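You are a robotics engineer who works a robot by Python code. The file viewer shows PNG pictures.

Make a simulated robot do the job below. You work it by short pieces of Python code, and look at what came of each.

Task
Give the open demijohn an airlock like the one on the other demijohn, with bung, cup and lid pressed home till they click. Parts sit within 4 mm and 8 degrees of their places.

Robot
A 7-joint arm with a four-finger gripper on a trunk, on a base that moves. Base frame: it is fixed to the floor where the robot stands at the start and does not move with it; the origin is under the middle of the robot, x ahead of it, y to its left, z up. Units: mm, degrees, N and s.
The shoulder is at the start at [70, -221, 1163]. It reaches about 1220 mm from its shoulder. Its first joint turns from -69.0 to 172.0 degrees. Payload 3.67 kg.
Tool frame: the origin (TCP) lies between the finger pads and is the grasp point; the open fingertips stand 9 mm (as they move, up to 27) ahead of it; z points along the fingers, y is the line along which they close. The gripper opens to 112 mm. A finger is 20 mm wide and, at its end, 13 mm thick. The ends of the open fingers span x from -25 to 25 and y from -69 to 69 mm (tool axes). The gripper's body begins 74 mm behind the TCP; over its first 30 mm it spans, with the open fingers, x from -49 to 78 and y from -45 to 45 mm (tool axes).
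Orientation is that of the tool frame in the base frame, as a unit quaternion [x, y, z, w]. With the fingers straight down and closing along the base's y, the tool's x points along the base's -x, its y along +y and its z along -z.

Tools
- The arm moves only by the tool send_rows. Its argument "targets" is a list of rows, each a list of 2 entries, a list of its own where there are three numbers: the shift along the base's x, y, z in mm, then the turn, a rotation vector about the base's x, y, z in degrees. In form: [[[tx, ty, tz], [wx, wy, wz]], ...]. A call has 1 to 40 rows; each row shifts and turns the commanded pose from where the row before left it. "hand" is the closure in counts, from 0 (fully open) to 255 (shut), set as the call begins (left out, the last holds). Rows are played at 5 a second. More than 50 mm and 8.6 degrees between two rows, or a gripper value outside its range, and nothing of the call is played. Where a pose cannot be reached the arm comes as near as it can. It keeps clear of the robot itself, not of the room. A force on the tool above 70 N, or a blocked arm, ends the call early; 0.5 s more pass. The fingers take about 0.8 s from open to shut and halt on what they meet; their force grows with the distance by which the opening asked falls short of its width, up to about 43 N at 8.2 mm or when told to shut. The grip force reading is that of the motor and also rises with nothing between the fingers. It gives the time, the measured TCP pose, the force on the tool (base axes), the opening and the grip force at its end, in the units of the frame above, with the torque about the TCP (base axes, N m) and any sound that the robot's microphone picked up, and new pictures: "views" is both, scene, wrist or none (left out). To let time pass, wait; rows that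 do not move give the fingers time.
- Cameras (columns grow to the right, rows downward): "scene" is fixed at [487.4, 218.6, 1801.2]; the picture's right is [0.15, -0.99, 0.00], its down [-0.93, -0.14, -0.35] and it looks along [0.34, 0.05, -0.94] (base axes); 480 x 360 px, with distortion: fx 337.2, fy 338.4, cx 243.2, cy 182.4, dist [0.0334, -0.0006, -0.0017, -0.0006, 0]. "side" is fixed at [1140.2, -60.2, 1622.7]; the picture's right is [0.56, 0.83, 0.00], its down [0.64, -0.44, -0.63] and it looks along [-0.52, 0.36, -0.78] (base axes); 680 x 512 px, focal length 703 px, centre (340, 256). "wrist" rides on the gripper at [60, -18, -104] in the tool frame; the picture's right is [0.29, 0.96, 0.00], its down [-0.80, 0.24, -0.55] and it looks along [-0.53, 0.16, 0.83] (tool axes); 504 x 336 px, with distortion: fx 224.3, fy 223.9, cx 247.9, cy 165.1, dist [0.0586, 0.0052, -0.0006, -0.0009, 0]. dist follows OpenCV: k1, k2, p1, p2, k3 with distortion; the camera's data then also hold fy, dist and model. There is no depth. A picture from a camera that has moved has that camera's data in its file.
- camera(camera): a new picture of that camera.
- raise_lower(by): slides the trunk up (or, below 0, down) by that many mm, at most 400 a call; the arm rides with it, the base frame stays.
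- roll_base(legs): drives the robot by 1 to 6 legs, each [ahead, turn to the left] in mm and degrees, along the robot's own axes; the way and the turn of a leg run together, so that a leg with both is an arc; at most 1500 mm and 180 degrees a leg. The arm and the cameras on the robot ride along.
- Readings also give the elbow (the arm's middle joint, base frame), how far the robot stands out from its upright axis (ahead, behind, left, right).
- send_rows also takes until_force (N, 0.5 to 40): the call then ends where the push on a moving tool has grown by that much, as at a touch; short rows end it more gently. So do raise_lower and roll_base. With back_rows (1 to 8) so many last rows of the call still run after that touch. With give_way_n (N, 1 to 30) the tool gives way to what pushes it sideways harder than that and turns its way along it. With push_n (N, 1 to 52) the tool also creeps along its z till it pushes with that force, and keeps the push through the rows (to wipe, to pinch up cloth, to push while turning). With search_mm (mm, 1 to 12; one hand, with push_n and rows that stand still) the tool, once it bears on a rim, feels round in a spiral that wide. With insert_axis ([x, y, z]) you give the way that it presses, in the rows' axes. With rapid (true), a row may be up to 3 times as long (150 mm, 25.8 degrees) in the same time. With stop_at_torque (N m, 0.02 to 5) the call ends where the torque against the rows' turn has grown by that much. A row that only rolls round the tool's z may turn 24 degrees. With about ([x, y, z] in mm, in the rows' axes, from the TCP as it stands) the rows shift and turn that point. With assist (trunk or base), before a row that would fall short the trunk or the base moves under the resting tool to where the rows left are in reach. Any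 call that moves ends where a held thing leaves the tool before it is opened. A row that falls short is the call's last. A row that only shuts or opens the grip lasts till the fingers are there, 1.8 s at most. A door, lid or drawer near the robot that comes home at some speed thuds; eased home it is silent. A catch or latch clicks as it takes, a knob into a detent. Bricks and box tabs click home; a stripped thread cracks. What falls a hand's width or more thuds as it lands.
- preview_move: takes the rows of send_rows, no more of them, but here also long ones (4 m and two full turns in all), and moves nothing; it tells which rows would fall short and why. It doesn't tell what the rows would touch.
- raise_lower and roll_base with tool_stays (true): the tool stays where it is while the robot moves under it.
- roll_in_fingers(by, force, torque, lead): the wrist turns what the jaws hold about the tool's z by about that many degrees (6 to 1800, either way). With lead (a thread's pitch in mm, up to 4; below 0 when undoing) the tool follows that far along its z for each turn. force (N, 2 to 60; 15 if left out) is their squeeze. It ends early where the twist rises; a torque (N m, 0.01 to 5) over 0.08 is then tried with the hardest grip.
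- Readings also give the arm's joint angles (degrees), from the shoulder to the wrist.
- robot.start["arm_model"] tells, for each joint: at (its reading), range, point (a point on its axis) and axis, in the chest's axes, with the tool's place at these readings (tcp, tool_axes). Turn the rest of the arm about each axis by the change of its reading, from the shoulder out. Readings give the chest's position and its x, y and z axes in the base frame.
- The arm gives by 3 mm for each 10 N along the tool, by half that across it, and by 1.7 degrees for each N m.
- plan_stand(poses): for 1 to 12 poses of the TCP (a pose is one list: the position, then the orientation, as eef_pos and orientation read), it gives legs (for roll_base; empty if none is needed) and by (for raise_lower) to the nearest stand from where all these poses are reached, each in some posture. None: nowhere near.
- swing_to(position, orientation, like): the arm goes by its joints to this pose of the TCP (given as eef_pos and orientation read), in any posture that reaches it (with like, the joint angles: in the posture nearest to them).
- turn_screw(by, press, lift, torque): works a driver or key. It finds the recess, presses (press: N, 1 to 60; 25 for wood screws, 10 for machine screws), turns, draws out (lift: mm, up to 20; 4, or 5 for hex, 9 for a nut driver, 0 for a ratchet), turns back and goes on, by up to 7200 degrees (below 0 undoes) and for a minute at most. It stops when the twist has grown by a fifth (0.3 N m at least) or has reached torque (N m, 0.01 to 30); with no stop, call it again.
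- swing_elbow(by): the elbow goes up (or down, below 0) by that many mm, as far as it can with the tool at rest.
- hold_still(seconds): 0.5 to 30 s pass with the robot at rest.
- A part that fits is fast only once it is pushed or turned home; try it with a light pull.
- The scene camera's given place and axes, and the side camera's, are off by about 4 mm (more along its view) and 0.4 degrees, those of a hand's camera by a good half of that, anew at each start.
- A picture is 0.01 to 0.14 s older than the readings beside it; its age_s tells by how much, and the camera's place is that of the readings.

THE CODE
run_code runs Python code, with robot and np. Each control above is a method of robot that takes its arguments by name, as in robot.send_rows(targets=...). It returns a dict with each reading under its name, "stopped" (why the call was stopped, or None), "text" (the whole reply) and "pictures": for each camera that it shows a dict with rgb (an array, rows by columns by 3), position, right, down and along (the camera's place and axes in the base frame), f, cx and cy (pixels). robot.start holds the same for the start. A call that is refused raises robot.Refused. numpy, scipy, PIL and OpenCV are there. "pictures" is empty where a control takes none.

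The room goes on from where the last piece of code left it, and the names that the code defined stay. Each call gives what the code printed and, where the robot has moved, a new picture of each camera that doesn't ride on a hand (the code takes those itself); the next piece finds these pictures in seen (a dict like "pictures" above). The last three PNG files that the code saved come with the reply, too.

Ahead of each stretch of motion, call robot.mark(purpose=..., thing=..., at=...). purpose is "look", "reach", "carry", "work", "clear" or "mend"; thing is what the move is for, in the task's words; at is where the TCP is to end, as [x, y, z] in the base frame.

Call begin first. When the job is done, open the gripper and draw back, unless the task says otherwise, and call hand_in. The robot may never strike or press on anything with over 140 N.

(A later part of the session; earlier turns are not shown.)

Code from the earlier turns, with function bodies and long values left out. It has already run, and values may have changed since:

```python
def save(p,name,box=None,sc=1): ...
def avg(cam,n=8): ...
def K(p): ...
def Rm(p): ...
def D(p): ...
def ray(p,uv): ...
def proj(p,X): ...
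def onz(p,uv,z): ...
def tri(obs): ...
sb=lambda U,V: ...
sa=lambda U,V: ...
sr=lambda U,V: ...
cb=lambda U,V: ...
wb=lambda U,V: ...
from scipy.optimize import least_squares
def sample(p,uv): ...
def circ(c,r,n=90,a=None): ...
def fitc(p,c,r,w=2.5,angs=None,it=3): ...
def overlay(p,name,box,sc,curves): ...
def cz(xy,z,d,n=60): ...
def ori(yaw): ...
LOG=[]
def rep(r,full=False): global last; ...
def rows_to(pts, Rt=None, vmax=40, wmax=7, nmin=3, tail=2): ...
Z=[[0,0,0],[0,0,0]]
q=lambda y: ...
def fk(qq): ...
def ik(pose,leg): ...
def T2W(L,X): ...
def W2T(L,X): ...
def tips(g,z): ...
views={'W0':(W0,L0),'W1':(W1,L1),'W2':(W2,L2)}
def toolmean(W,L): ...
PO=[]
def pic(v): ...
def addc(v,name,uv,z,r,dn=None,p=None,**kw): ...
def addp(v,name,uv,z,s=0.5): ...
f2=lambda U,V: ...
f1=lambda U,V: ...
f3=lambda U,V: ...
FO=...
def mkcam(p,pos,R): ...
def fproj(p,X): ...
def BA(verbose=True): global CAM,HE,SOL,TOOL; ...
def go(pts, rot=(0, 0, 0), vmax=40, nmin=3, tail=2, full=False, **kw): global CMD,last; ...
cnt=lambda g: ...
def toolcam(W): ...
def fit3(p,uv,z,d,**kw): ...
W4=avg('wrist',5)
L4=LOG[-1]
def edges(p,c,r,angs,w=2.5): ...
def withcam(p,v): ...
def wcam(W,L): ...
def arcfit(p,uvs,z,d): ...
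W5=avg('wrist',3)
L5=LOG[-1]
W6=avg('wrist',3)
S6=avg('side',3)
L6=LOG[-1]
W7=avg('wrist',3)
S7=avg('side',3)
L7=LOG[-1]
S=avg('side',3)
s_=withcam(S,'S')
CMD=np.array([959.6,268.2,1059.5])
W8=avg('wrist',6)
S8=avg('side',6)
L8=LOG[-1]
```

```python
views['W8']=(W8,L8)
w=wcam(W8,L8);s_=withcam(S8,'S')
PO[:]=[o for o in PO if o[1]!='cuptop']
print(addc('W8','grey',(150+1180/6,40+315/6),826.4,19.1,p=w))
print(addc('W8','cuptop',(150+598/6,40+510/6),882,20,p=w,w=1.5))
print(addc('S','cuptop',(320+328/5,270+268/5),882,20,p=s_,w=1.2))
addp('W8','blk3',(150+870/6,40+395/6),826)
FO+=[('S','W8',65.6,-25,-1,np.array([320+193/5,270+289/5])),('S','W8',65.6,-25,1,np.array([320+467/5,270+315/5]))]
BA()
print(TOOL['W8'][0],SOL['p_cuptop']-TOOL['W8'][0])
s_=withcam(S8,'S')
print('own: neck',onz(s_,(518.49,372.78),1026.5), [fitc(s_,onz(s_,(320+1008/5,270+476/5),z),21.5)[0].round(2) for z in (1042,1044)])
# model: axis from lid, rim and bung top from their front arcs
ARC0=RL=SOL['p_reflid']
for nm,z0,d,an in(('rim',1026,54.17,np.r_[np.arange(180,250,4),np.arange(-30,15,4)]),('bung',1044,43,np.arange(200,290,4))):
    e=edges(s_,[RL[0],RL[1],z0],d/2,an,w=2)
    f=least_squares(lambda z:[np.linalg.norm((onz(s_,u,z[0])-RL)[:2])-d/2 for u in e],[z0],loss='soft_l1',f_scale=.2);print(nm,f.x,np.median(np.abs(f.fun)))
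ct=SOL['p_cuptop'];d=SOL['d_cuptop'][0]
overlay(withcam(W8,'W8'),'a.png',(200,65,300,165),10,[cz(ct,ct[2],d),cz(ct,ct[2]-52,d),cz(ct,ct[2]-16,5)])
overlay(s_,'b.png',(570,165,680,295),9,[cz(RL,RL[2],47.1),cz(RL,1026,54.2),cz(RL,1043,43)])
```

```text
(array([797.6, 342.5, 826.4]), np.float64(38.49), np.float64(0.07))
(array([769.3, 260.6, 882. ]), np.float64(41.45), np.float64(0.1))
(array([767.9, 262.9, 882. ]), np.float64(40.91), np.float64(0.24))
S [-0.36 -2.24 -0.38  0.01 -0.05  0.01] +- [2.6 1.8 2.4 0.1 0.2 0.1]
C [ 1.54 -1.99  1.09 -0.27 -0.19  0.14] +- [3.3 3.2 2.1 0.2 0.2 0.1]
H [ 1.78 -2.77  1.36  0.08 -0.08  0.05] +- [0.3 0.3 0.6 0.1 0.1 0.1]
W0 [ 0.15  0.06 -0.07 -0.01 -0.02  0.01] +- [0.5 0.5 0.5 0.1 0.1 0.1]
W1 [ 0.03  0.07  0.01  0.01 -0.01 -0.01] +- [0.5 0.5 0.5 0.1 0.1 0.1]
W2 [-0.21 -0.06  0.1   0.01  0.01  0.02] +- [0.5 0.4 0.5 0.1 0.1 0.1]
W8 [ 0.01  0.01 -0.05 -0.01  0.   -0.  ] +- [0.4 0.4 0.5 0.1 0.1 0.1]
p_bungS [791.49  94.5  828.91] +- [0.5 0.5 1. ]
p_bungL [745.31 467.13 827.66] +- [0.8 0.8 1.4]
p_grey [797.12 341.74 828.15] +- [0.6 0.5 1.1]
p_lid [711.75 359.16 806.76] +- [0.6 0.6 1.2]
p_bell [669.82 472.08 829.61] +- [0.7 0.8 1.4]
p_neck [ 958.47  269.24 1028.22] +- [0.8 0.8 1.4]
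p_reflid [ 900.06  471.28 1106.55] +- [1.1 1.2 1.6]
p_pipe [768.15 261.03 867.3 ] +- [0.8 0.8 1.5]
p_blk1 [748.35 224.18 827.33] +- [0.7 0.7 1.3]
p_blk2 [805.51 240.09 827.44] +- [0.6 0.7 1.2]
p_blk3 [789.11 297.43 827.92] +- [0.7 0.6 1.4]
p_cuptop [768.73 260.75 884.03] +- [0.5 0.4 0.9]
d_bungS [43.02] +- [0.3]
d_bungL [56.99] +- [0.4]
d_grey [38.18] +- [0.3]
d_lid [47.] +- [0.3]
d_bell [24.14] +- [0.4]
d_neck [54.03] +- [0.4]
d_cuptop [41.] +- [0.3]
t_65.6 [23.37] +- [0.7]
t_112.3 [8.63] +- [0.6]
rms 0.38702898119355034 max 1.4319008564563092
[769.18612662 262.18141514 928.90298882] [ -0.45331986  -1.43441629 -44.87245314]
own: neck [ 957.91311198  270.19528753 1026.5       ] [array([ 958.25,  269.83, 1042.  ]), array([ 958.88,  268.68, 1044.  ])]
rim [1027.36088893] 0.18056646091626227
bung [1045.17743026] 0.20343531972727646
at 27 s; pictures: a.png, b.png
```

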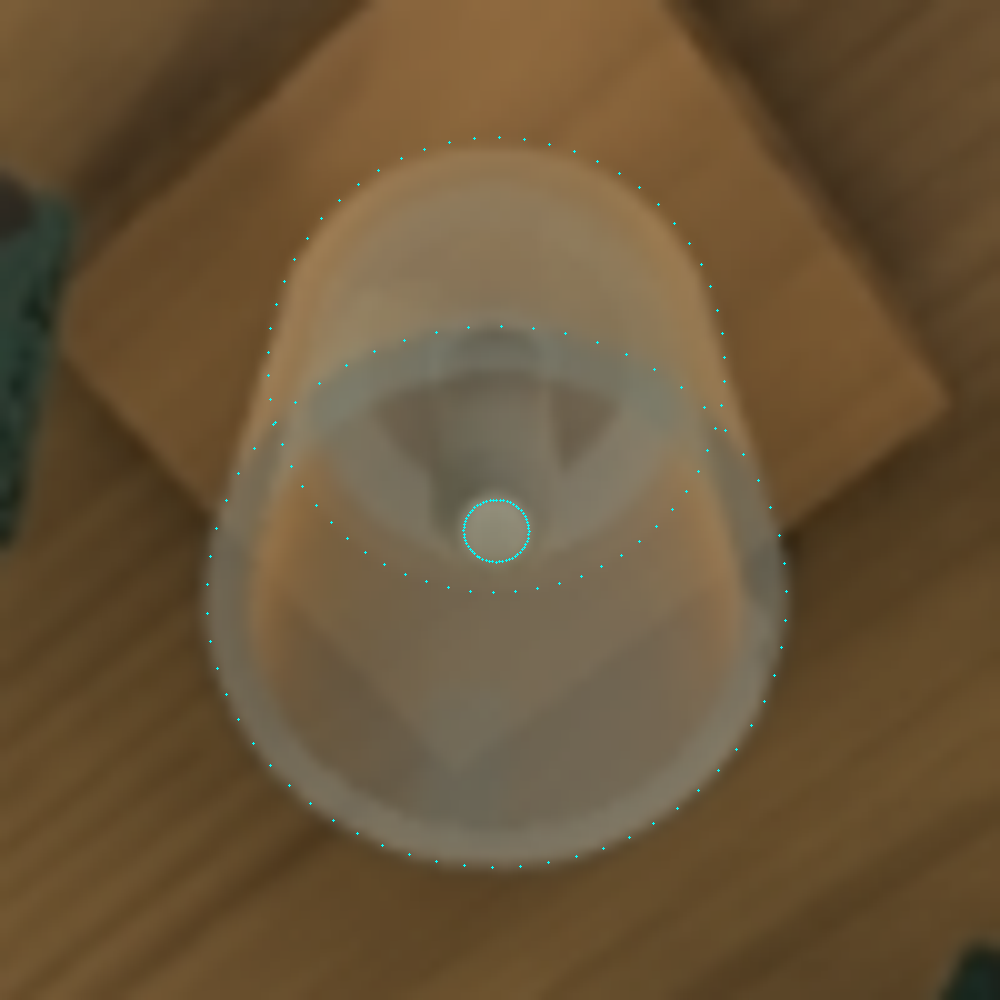

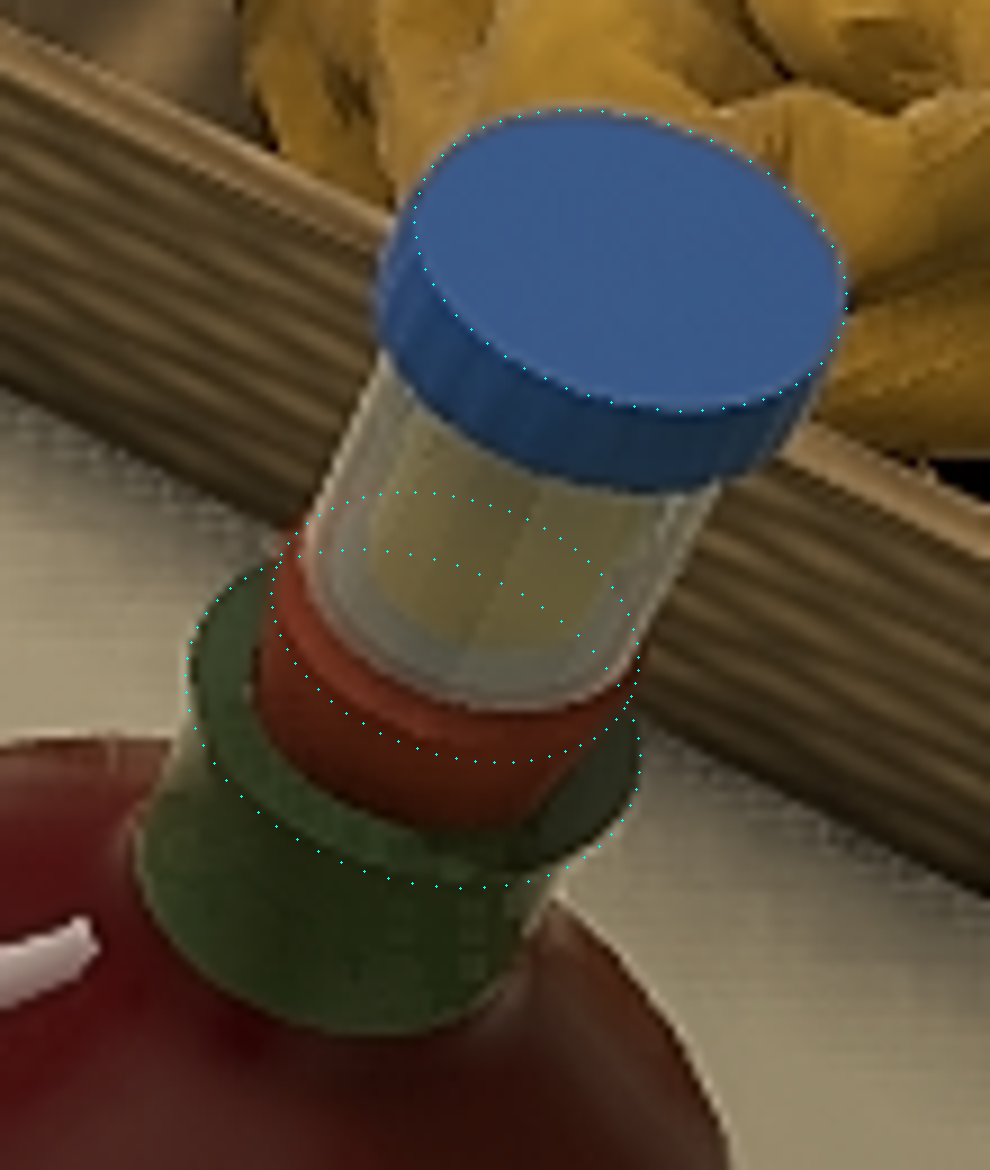

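```python
C8=avg('scene',8);c_=withcam(C8,'C')
NK=SOL['p_neck']
bs=fitc(s_,onz(s_,(320+1008/5,270+476/5),1043),21.5);bc=fitc(c_,[958.5,269.2,1043],21.5);print(bs,bc)
print(tri([(s_,proj(s_,bs[0])[0]),(c_,proj(c_,bc[0])[0])]))
# wrist views: neck against bung
for W,L in((W4,L4),(W5,L5),(W6,L6),(W7,L7)):
    w=wcam(W,L);b=fit3(w,(130+613/5,60+428/5),toolmean(W,L)[0][2]-14,43)[0]
    e1=edges(w,[958.5,268.6,1028],27.05,np.arange(90,185,3),w=1.8);ARC0=NK
    print(b,[ (z,arcfit(w,e1,z,54.05)[0].tolist()) for z in (1026,1028)])
def gam(p,g=0.6):
    q=dict(p);q['rgb']=np.clip(255*(p['rgb']/160.)**g,0,255).astype(np.uint8);return q
overlay(gam(s_),'a.png',(480,338,555,418),13,[cz(NK,NK[2],54),cz(NK,NK[2],39.2),cz(NK,1043,43)])
overlay(gam(s_),'b.png',(580,205,655,285),13,[cz(RL,1028,54),cz(RL,1028,39.2),cz(RL,1046.5,43)])
save(gam(C8),'c.png',(140,90,280,150),9)
```

```text
(array([ 958.56035332,  269.26155473, 1043.        ]), np.float64(21.690641601676457), np.float64(0.1585294203787022)) (array([ 958.62576517,  269.39954486, 1043.        ]), np.float64(21.482928586165798), np.float64(0.20755297803077255))
(array([ 958.58289151,  269.33876408, 1042.99325196]), [array([ 0.1, -0. ]), array([0., 0.])])
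[ 956.39  272.84 1084.77] [(1026, [959.29, 268.32]), (1028, [958.8, 268.4])]
[ 958.25  268.7  1056.48] [(1026, [959.06, 268.67]), (1028, [958.52, 268.7])]
[ 958.63  267.84 1043.57] [(1026, [959.8, 268.06]), (1028, [959.21, 268.13])]
[ 958.68  267.81 1043.51] [(1026, [959.85, 268.1]), (1028, [959.26, 268.18])]
at 27 s; pictures: a.png, b.png, c.png
```

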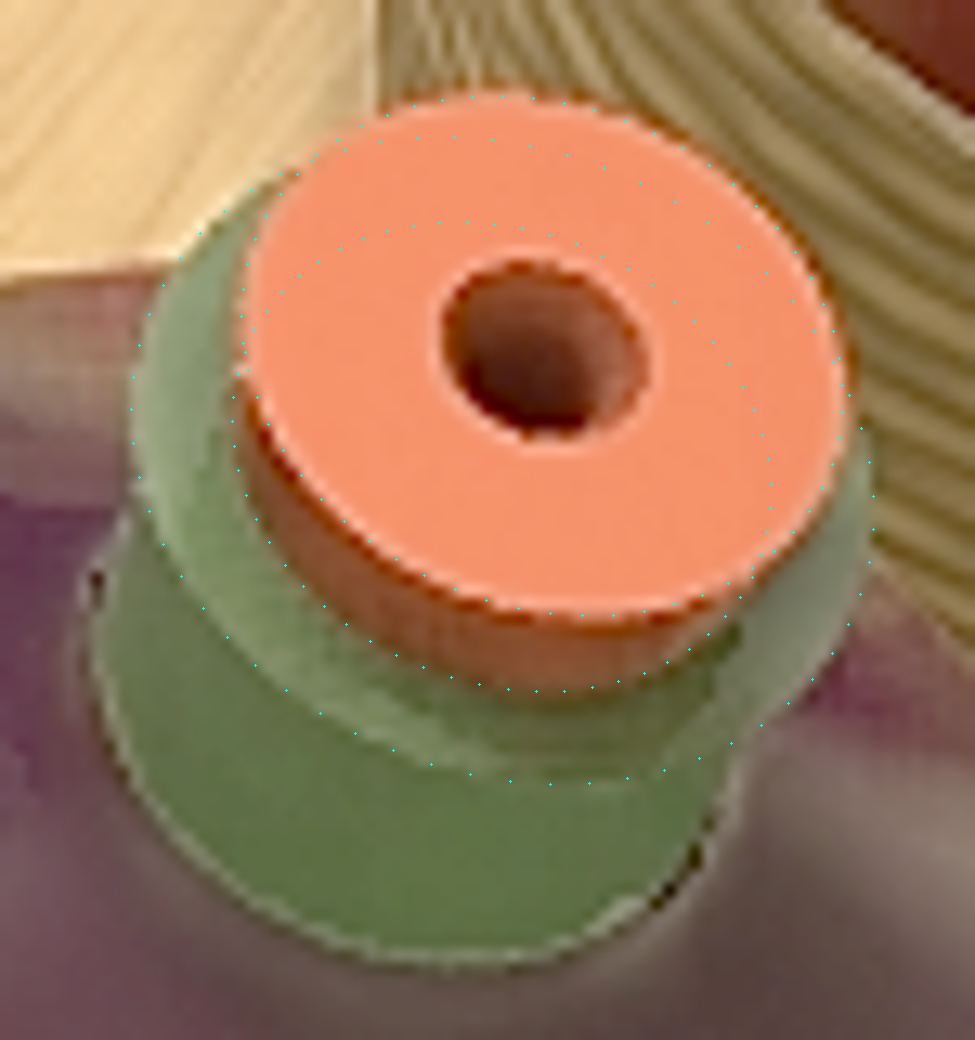

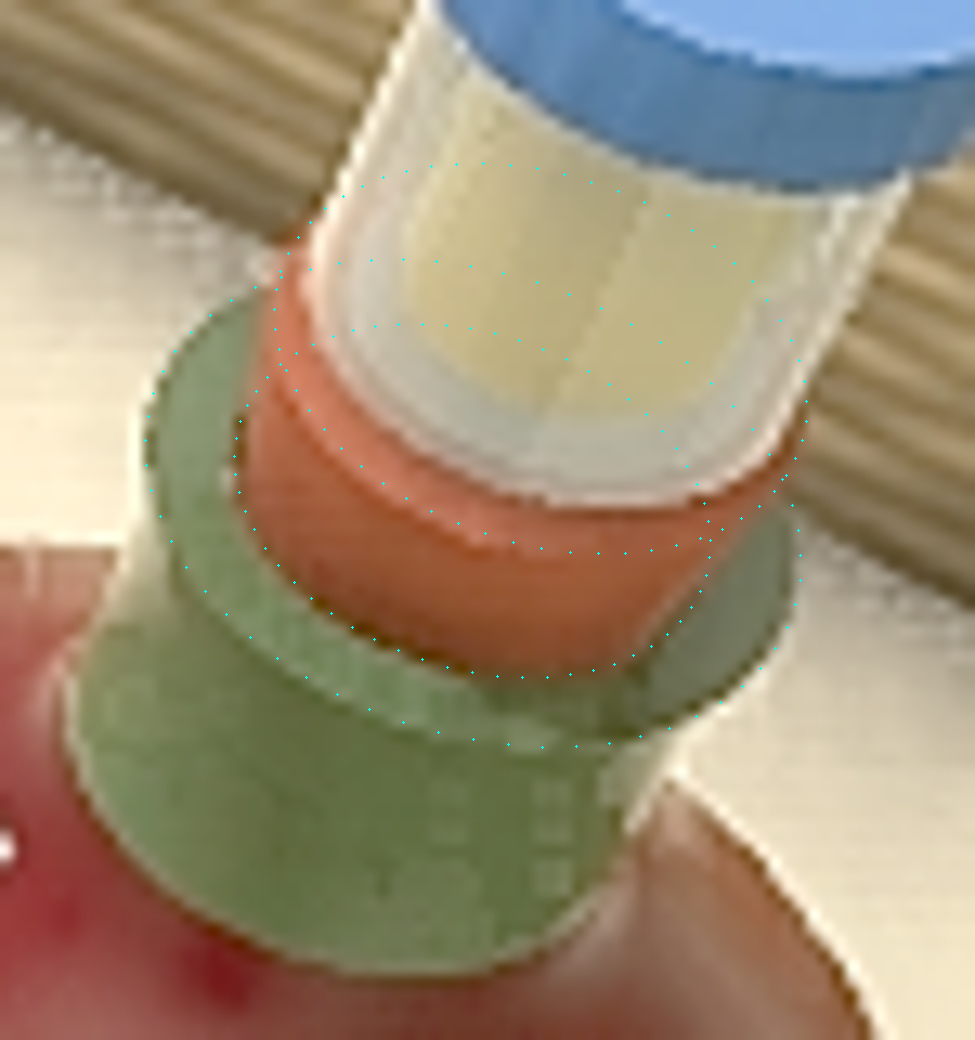

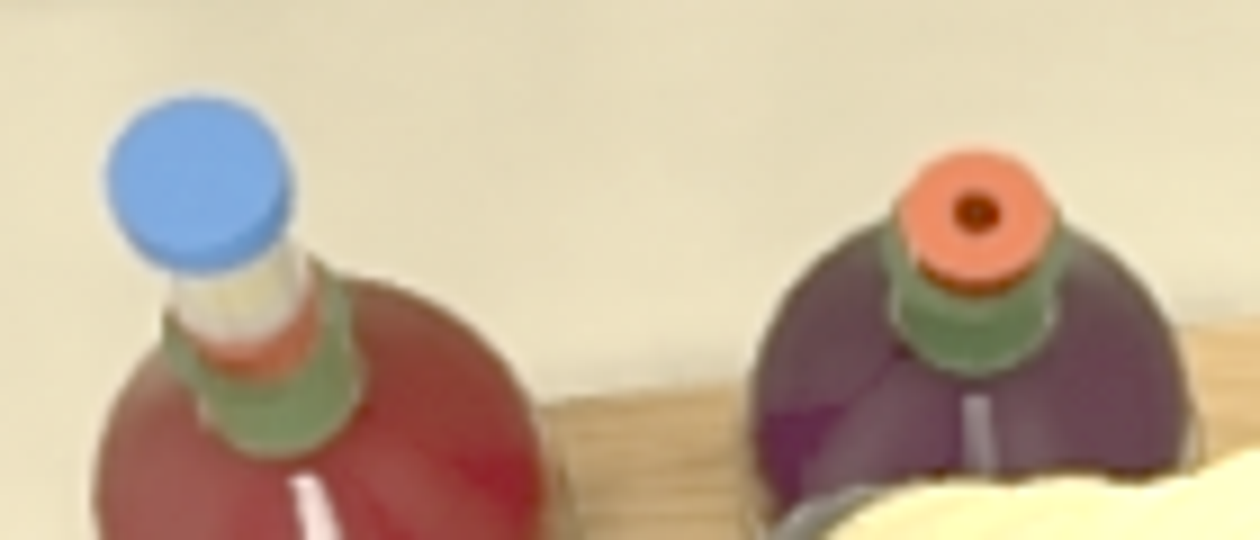

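```python
robot.mark(purpose='reach',thing='cup',at=[768.7,260.8,886])
t=CMD+[-0.45,-1.43,0]
go([t+[0,0,-18],t+[0,0,-42]],vmax=16,tail=1)
rep(robot.send_rows(targets=[Z]*3,hand=cnt(30)))
W9=avg('wrist',5);S9=avg('side',5);L9=LOG[-1]
save(W9,'a.png',(130,60,400,260),5)
save(S9,'b.png',(330,290,450,400),8)
tc=toolcam(W9);print(fit3(tc,proj(tc,[0,0,-3])[0],-3,41,w=1.2,angs=np.r_[np.arange(-100,30,4),np.arange(80,190,4)]))
```

```text
time: 28.1
eef_pos: [768.4, 259.3, 890.2]
orientation: [0.343, 0.939, -0.002, -0.001]
ft_force: [0.6, 0.3, 0.6]
wrist_torque: [-0.01, -0.01, -0.02]
finger_gap: 65.4
gripper_force: 0.1
joints allow a turn about the tool's z of: [50.0, -310.0]
stopped: None  rot vs down: [-40.13   0.19  -0.18]
CMD [767.6 260.6 888. ]
time: 29.5
eef_pos: [768.0, 260.5, 888.6]
orientation: [0.343, 0.939, -0.001, 0.0]
ft_force: [0.2, 0.4, -0.2]
mean force: [0.15, -0.09, -0.04]
wrist_torque: [0.01, -0.04, 0.0]
finger_gap: 38.0
gripper_force: 34.4
joints allow a turn about the tool's z of: [50.0, -310.0]
stopped: None  rot vs down: [-4.013e+01  4.000e-02 -1.100e-01]
(array([ 0.  ,  0.08, -4.88]), array([-1.07,  0.49, -3.  ]), np.float64(40.28), np.float64(0.07))
at 29 s; pictures: scene, side, a.png, b.png
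```

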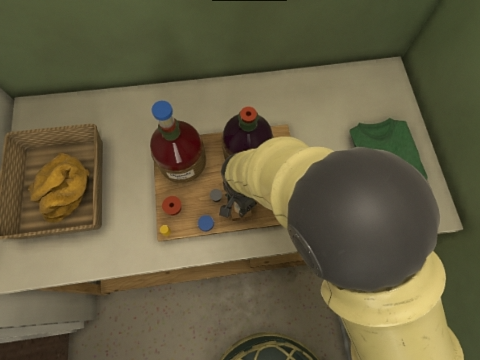

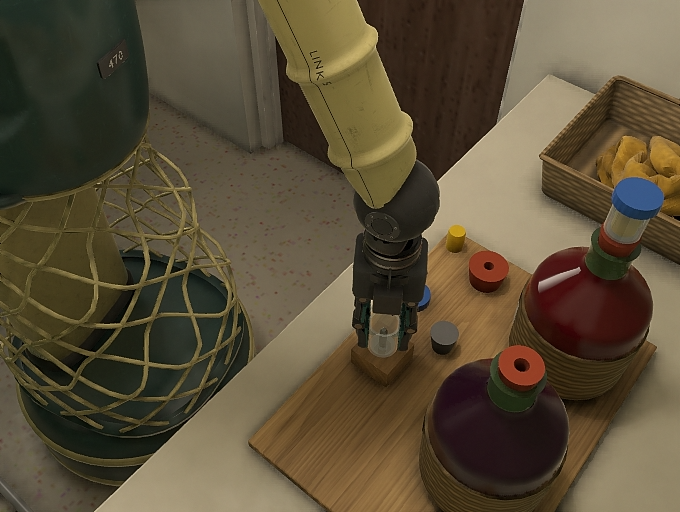

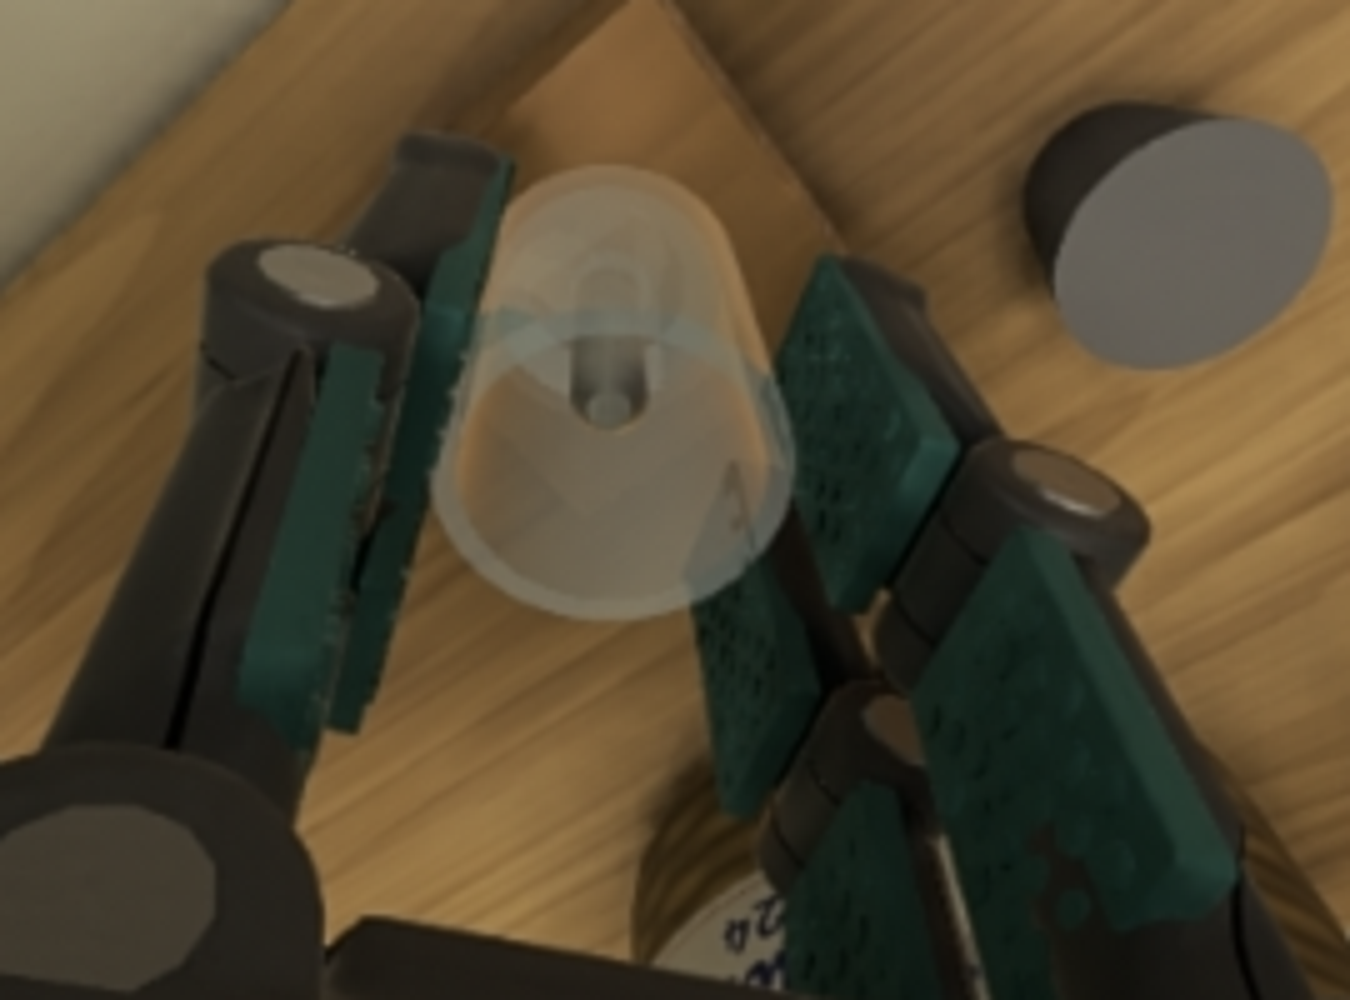

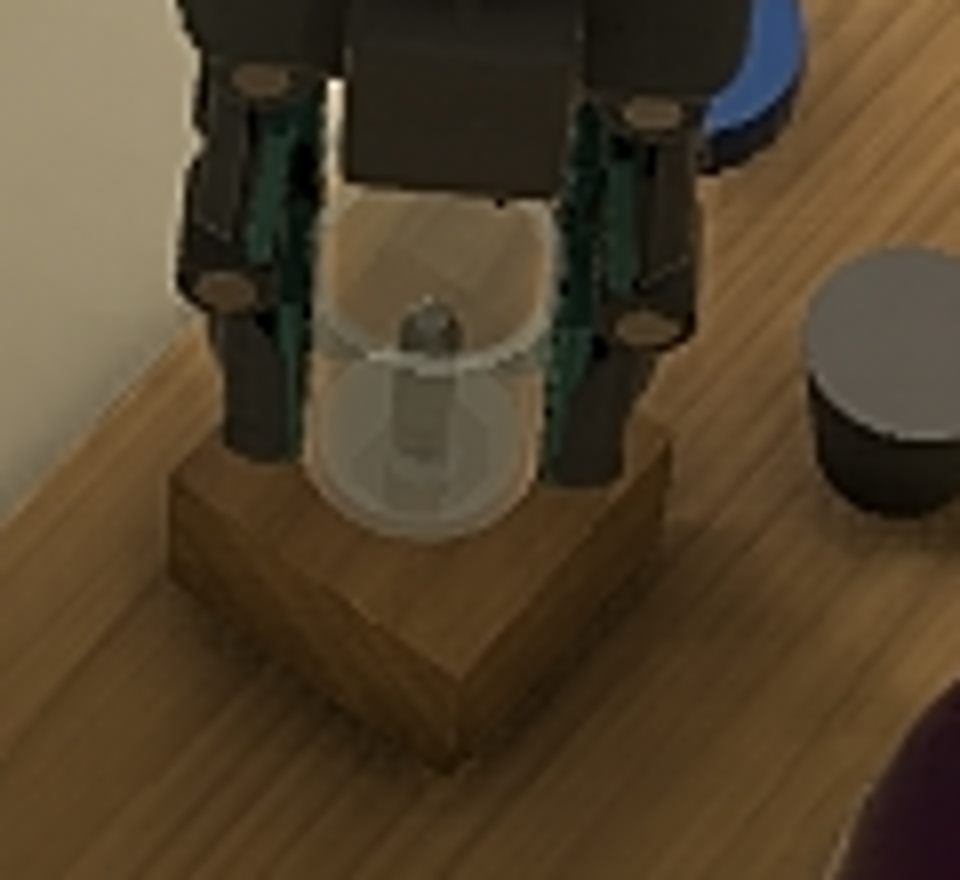

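```python
robot.mark(purpose='carry',thing='cup',at=[958.5,269,1104])
x,y=CMD[:2]
go([(x,y,1000),(x,y,1100),(x,y,1200),(880,265,1220),(959.8,268,1215),(959.8,268,1151)],vmax=42,full=True)
W10=avg('wrist',6);S10=avg('side',6);C10=avg('scene',6);L10=LOG[-1]
save(W10,'a.png',(170,40,340,200),6)
save(S10,'b.png',(480,260,600,400),8)
save(C10,'c.png',(220,60,280,130),12)
```

```text
time: 33.3
eef_pos: [959.7, 268.9, 1151.9]
orientation: [0.343, 0.939, -0.001, 0.0]
ft_force: [0.1, -0.2, -0.6]
mean force: [-0.25, 0.04, -0.32]
wrist_torque: [-0.03, 0.0, -0.02]
finger_gap: 38.0
gripper_force: 34.0
joint angles: [145.5, -0.5, -2.4, 84.1, 2.0, -61.5, 69.0]
elbow: [576.7, 56.2, 1570.1]
joints allow a turn about the tool's z of: [80.0, -280.0]
trunk travel left (down, up): [-611.0, 229.0]
robot x, y, heading: [125.1, 38.3, 31.7]
stands out: [886.0, 280.0, 300.0, 300.0]
chest position: [125.6, 36.8, 1163.0]
chest axes: [[0.852, 0.5235, -0.0002], [-0.5235, 0.852, 0.0003], [0.0004, -0.0001, 1.0]]
stopped: None  rot vs down: [-4.013e+01  4.000e-02 -1.100e-01]
CMD [ 959.8  268.  1151. ]
at 33 s; pictures: scene, side, a.png, b.png, c.png
```

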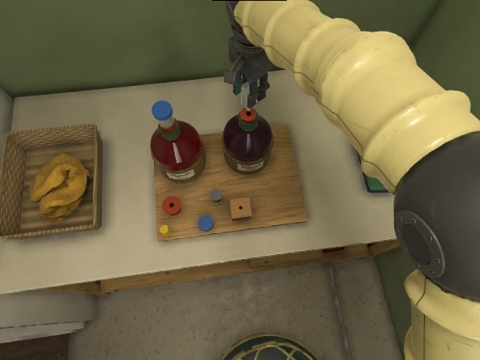

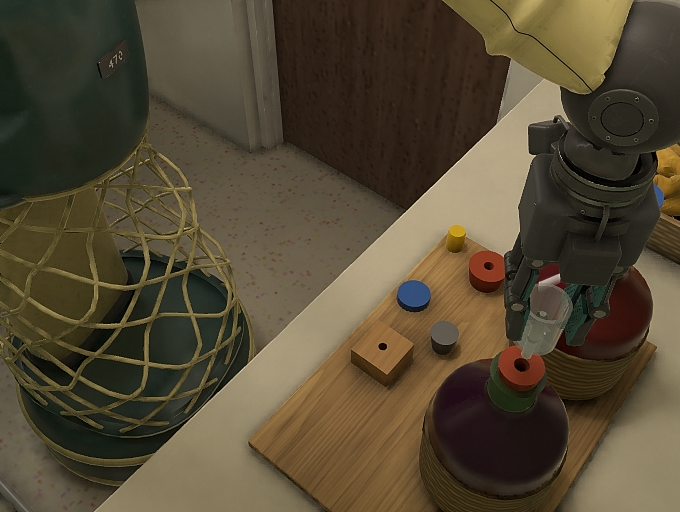

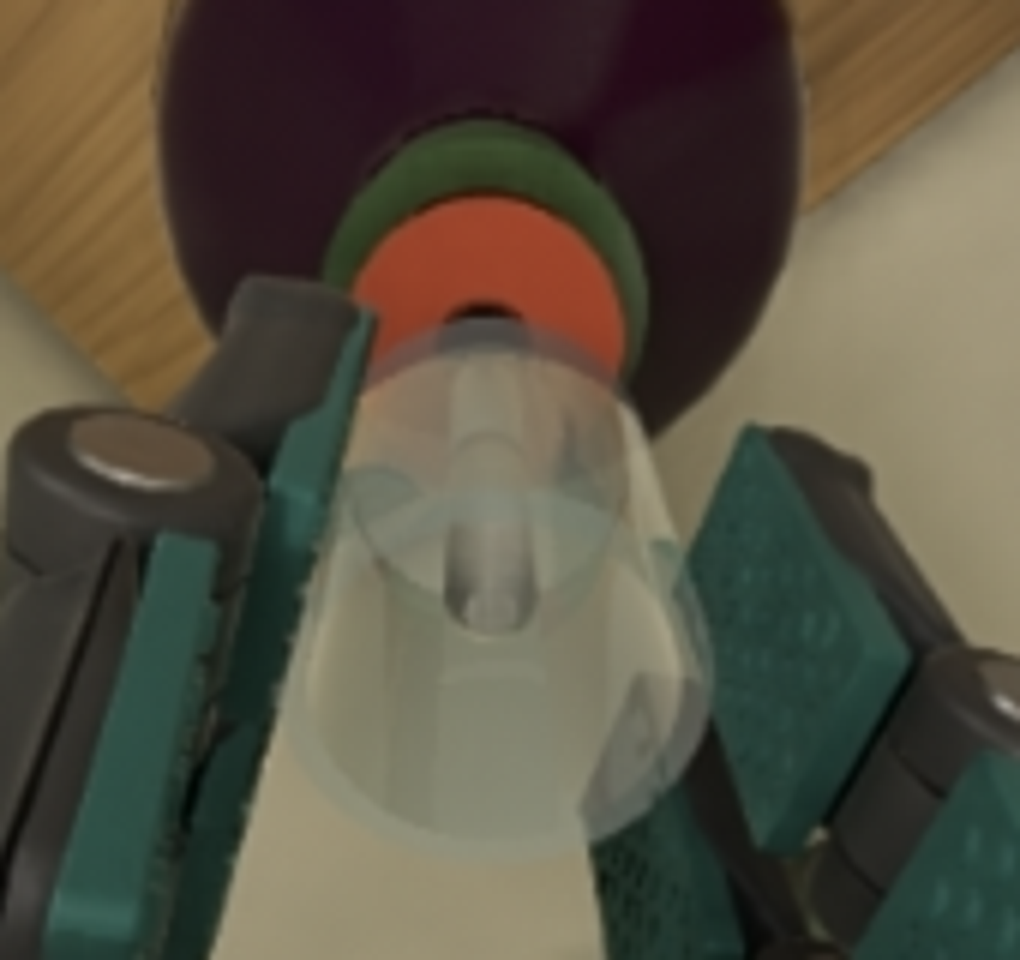

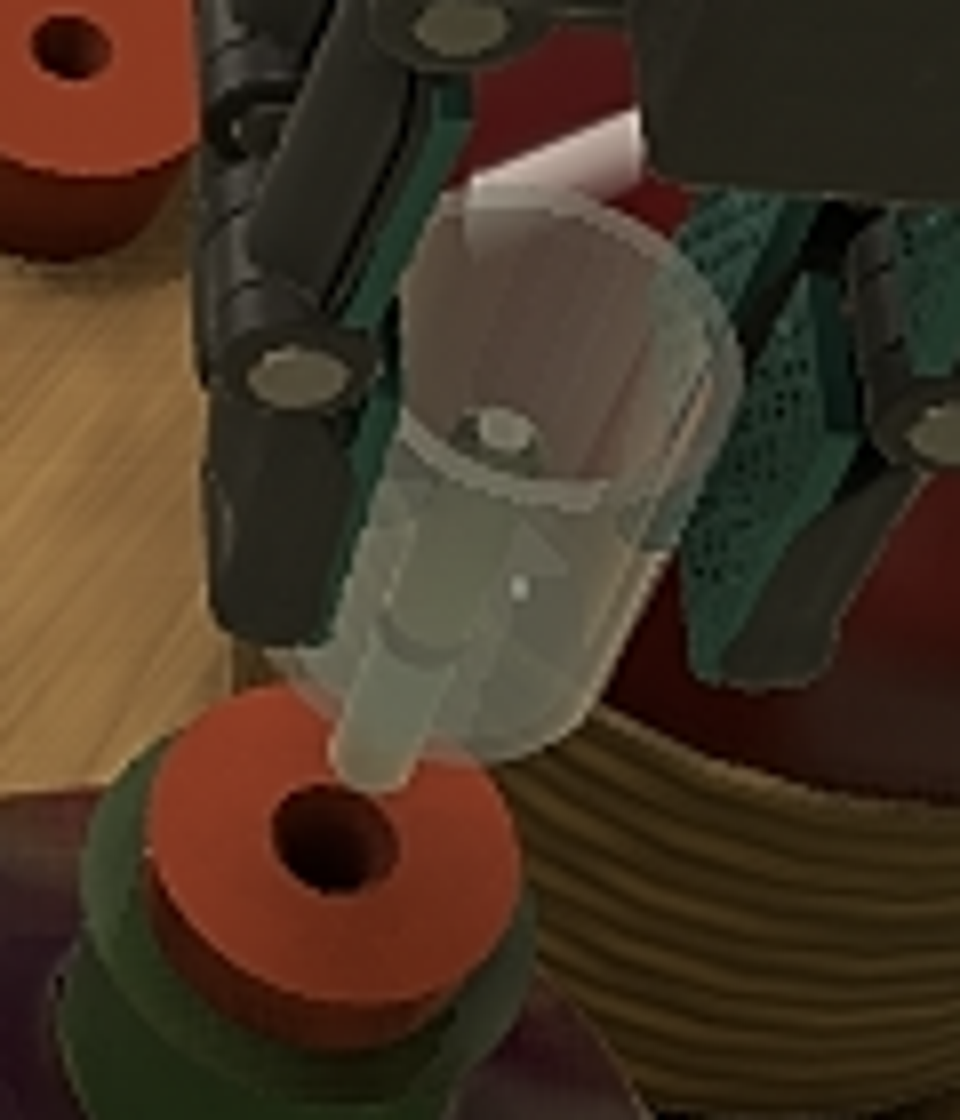

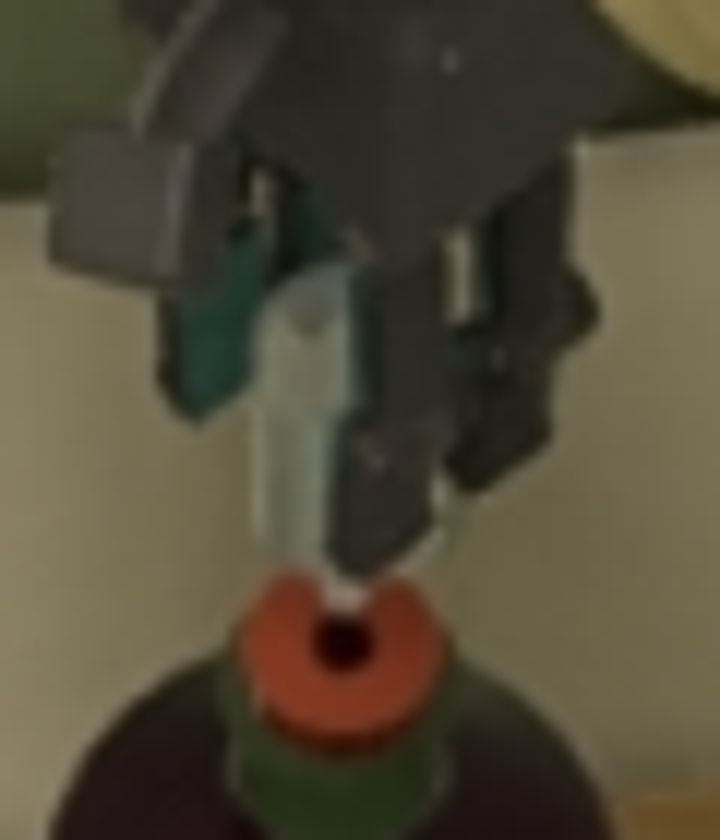

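```python
w=wcam(W10,L10);s_=withcam(S10,'S');tm=toolmean(W10,L10)[0];print('tool',tm.round(2))
AX=np.array([958.57,269.27,1043]);ARC0=AX
e1=edges(w,AX,21.5,np.arange(70,215,3),w=2)
for z in (1042,1043,1044): print('bung by wrist',z,arcfit(w,e1,z,43))
ec=edges(s_,[959,269,1147],20.5,np.r_[np.arange(60,150,3),np.arange(255,305,3)],w=1.4)
for z in (1146,1147): print('cup top by side',z,arcfit(s_,ec,z,41))
overlay(gam(s_,.9),'a.png',(495,275,585,395),10,[cz(AX,1147,41),cz(AX,1095,39),cz(AX,1062,9.5,30),cz(AX,1043,14.5,30),cz(AX,1131,6,20)])
overlay(gam(w,.9),'b.png',(205,55,300,190),9,[cz(tm,tm[2]-4.9,41),cz(tm,tm[2]-57,39),cz(tm,1062,9.5,30),cz(tm,1043,14.5,30),cz(tm,1043,43)])
```

```text
tool [ 959.84  268.69 1151.45]
bung by wrist 1042 (array([959.2 , 268.76]), np.float64(0.07))
bung by wrist 1043 (array([959.01, 268.8 ]), np.float64(0.06))
bung by wrist 1044 (array([958.82, 268.84]), np.float64(0.05))
cup top by side 1146 (array([959.08, 268.98]), np.float64(0.17))
cup top by side 1147 (array([959.45, 268.26]), np.float64(0.18))
at 33 s; pictures: a.png, b.png
```

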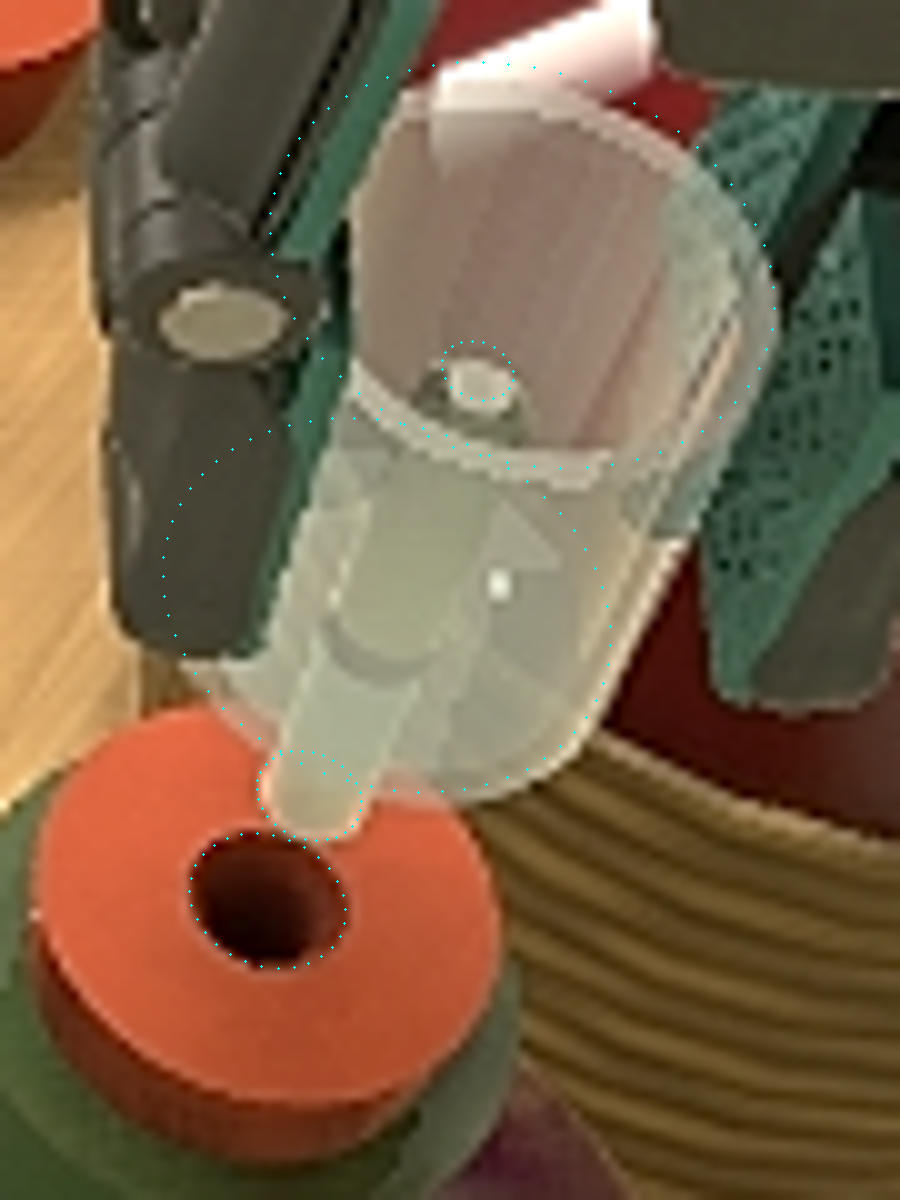

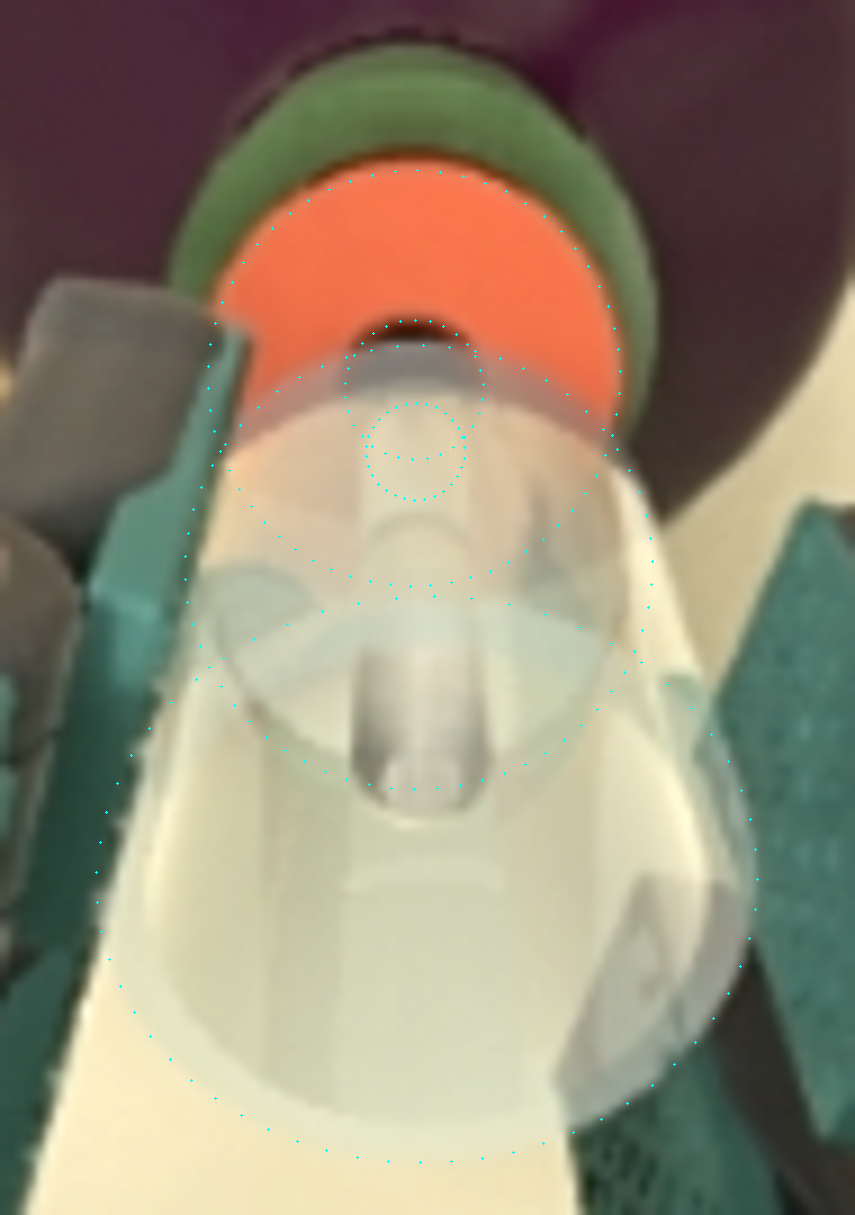

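```python
t=CMD+[-0.8,0.4,0]
r=rep(robot.send_rows(targets=[[[-0.4,0.2,-3],[0,0,0]],[[-0.4,0.2,-4.5],[0,0,0]]]+[[[0,0,-4.5],[0,0,0]]]*2+[[[0,0,-3],[0,0,0]]]*8+[[[0,0,-2],[0,0,0]]]*6,until_force=8))
W11=avg('wrist',3);S11=avg('side',3);L11=LOG[-1]
save(W11,'a.png',(170,40,340,200),5)
save(S11,'b.png',(470,280,590,420),7)
```

```text
time: 37.7
eef_pos: [960.4, 268.7, 1105.3]
orientation: [0.343, 0.939, -0.001, 0.0]
ft_force: [-1.1, 0.5, 0.4]
wrist_torque: [0.04, 0.06, 0.0]
finger_gap: 38.0
gripper_force: 34.2
joints allow a turn about the tool's z of: [80.0, -280.0]
heard: snap
stopped in row 18: the force on the tool changed by as much as was asked; the commanded pose now lies on the row's line, as far along as the tool got
stopped: stopped in row 18: the force on the tool changed by as much as was asked; the commanded pose now lies on the row's line, as far along as the tool got  rot vs down: [-4.013e+01  4.000e-02 -1.100e-01]
at 38 s; pictures: scene, side, a.png, b.png
```

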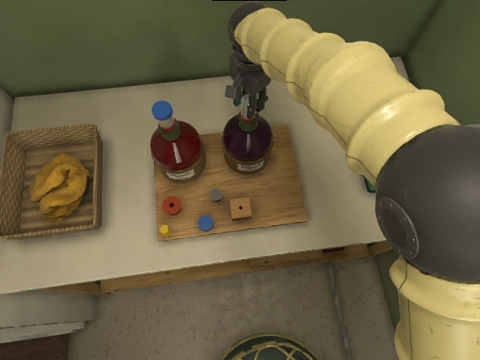

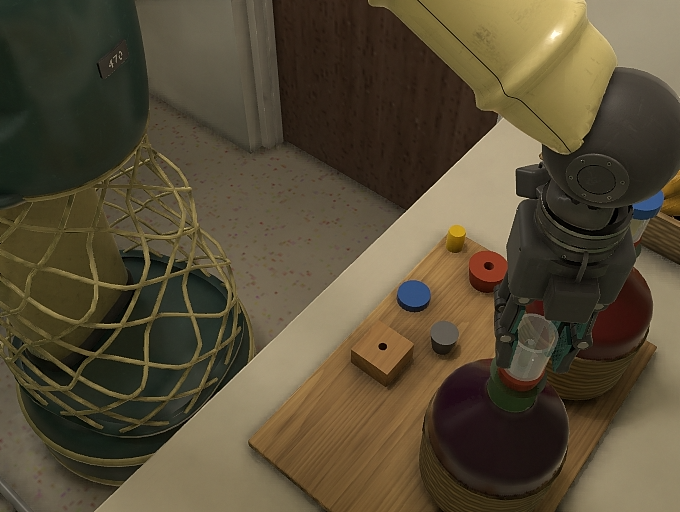

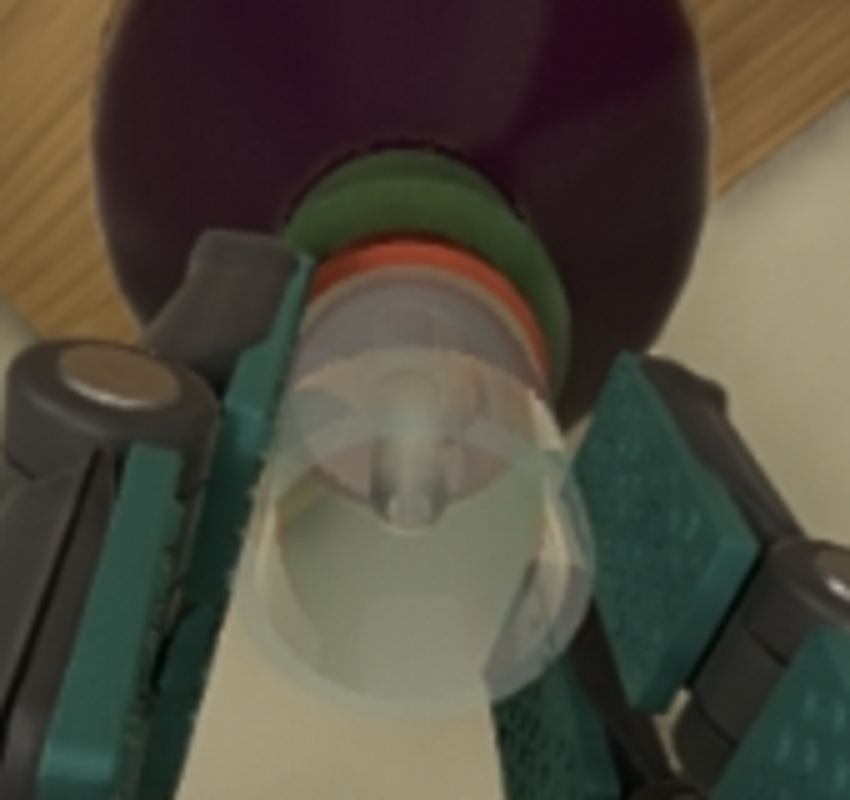

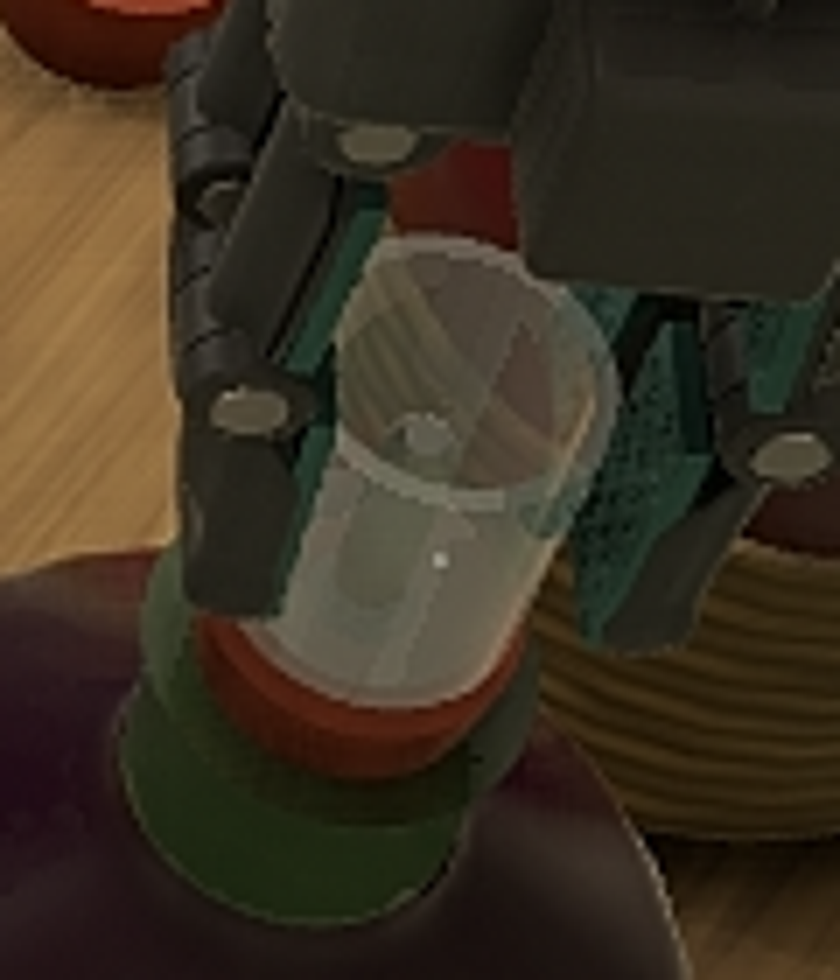

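```python
robot.mark(purpose='work',thing='cup',at=[959,269,1105])
r=rep(robot.send_rows(targets=[[[0,0,-2.5],[0,0,0]]]*2+[Z]*2))
z1=r['eef_pos'][2];F=r['ft_force'][2]
if F>7 and abs(z1-1105.3)<1.5:
    r=rep(robot.send_rows(targets=[[[0,0,2.3],[0,0,0]]]*3+[Z]*3))
W12=avg('wrist',3);S12=avg('side',3);L12=LOG[-1]
for S in (S11,S12):
    s_=withcam(S,'S');ec=edges(s_,[959,269,1099.5],20.5,np.r_[np.arange(130,170,3),np.arange(40,70,3),np.arange(255,305,3)],w=1.4);print(arcfit(s_,ec,1099.5,41))
```

```text
time: 38.6
eef_pos: [960.2, 268.7, 1105.2]
orientation: [0.342, 0.94, -0.001, 0.001]
ft_force: [0.1, -0.8, 9.9]
mean force: [-0.82, 0.04, 10.97]
wrist_torque: [0.0, 0.07, -0.02]
finger_gap: 38.0
gripper_force: 33.4
joints allow a turn about the tool's z of: [80.0, -280.0]
stopped: None  rot vs down: [-39.99  -0.07  -0.15]
time: 39.9
eef_pos: [960.4, 268.9, 1105.2]
orientation: [0.343, 0.939, -0.002, -0.001]
ft_force: [-2.0, -1.3, -5.3]
mean force: [-0.55, -1.08, -3.54]
wrist_torque: [-0.06, 0.04, 0.04]
finger_gap: 38.0
gripper_force: 33.6
joints allow a turn about the tool's z of: [80.0, -280.0]
stopped: None  rot vs down: [-40.13   0.19  -0.18]
(array([959.11, 269.12]), np.float64(0.18))
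(array([959.13, 269.38]), np.float64(0.18))
at 40 s; pictures: scene, side
```

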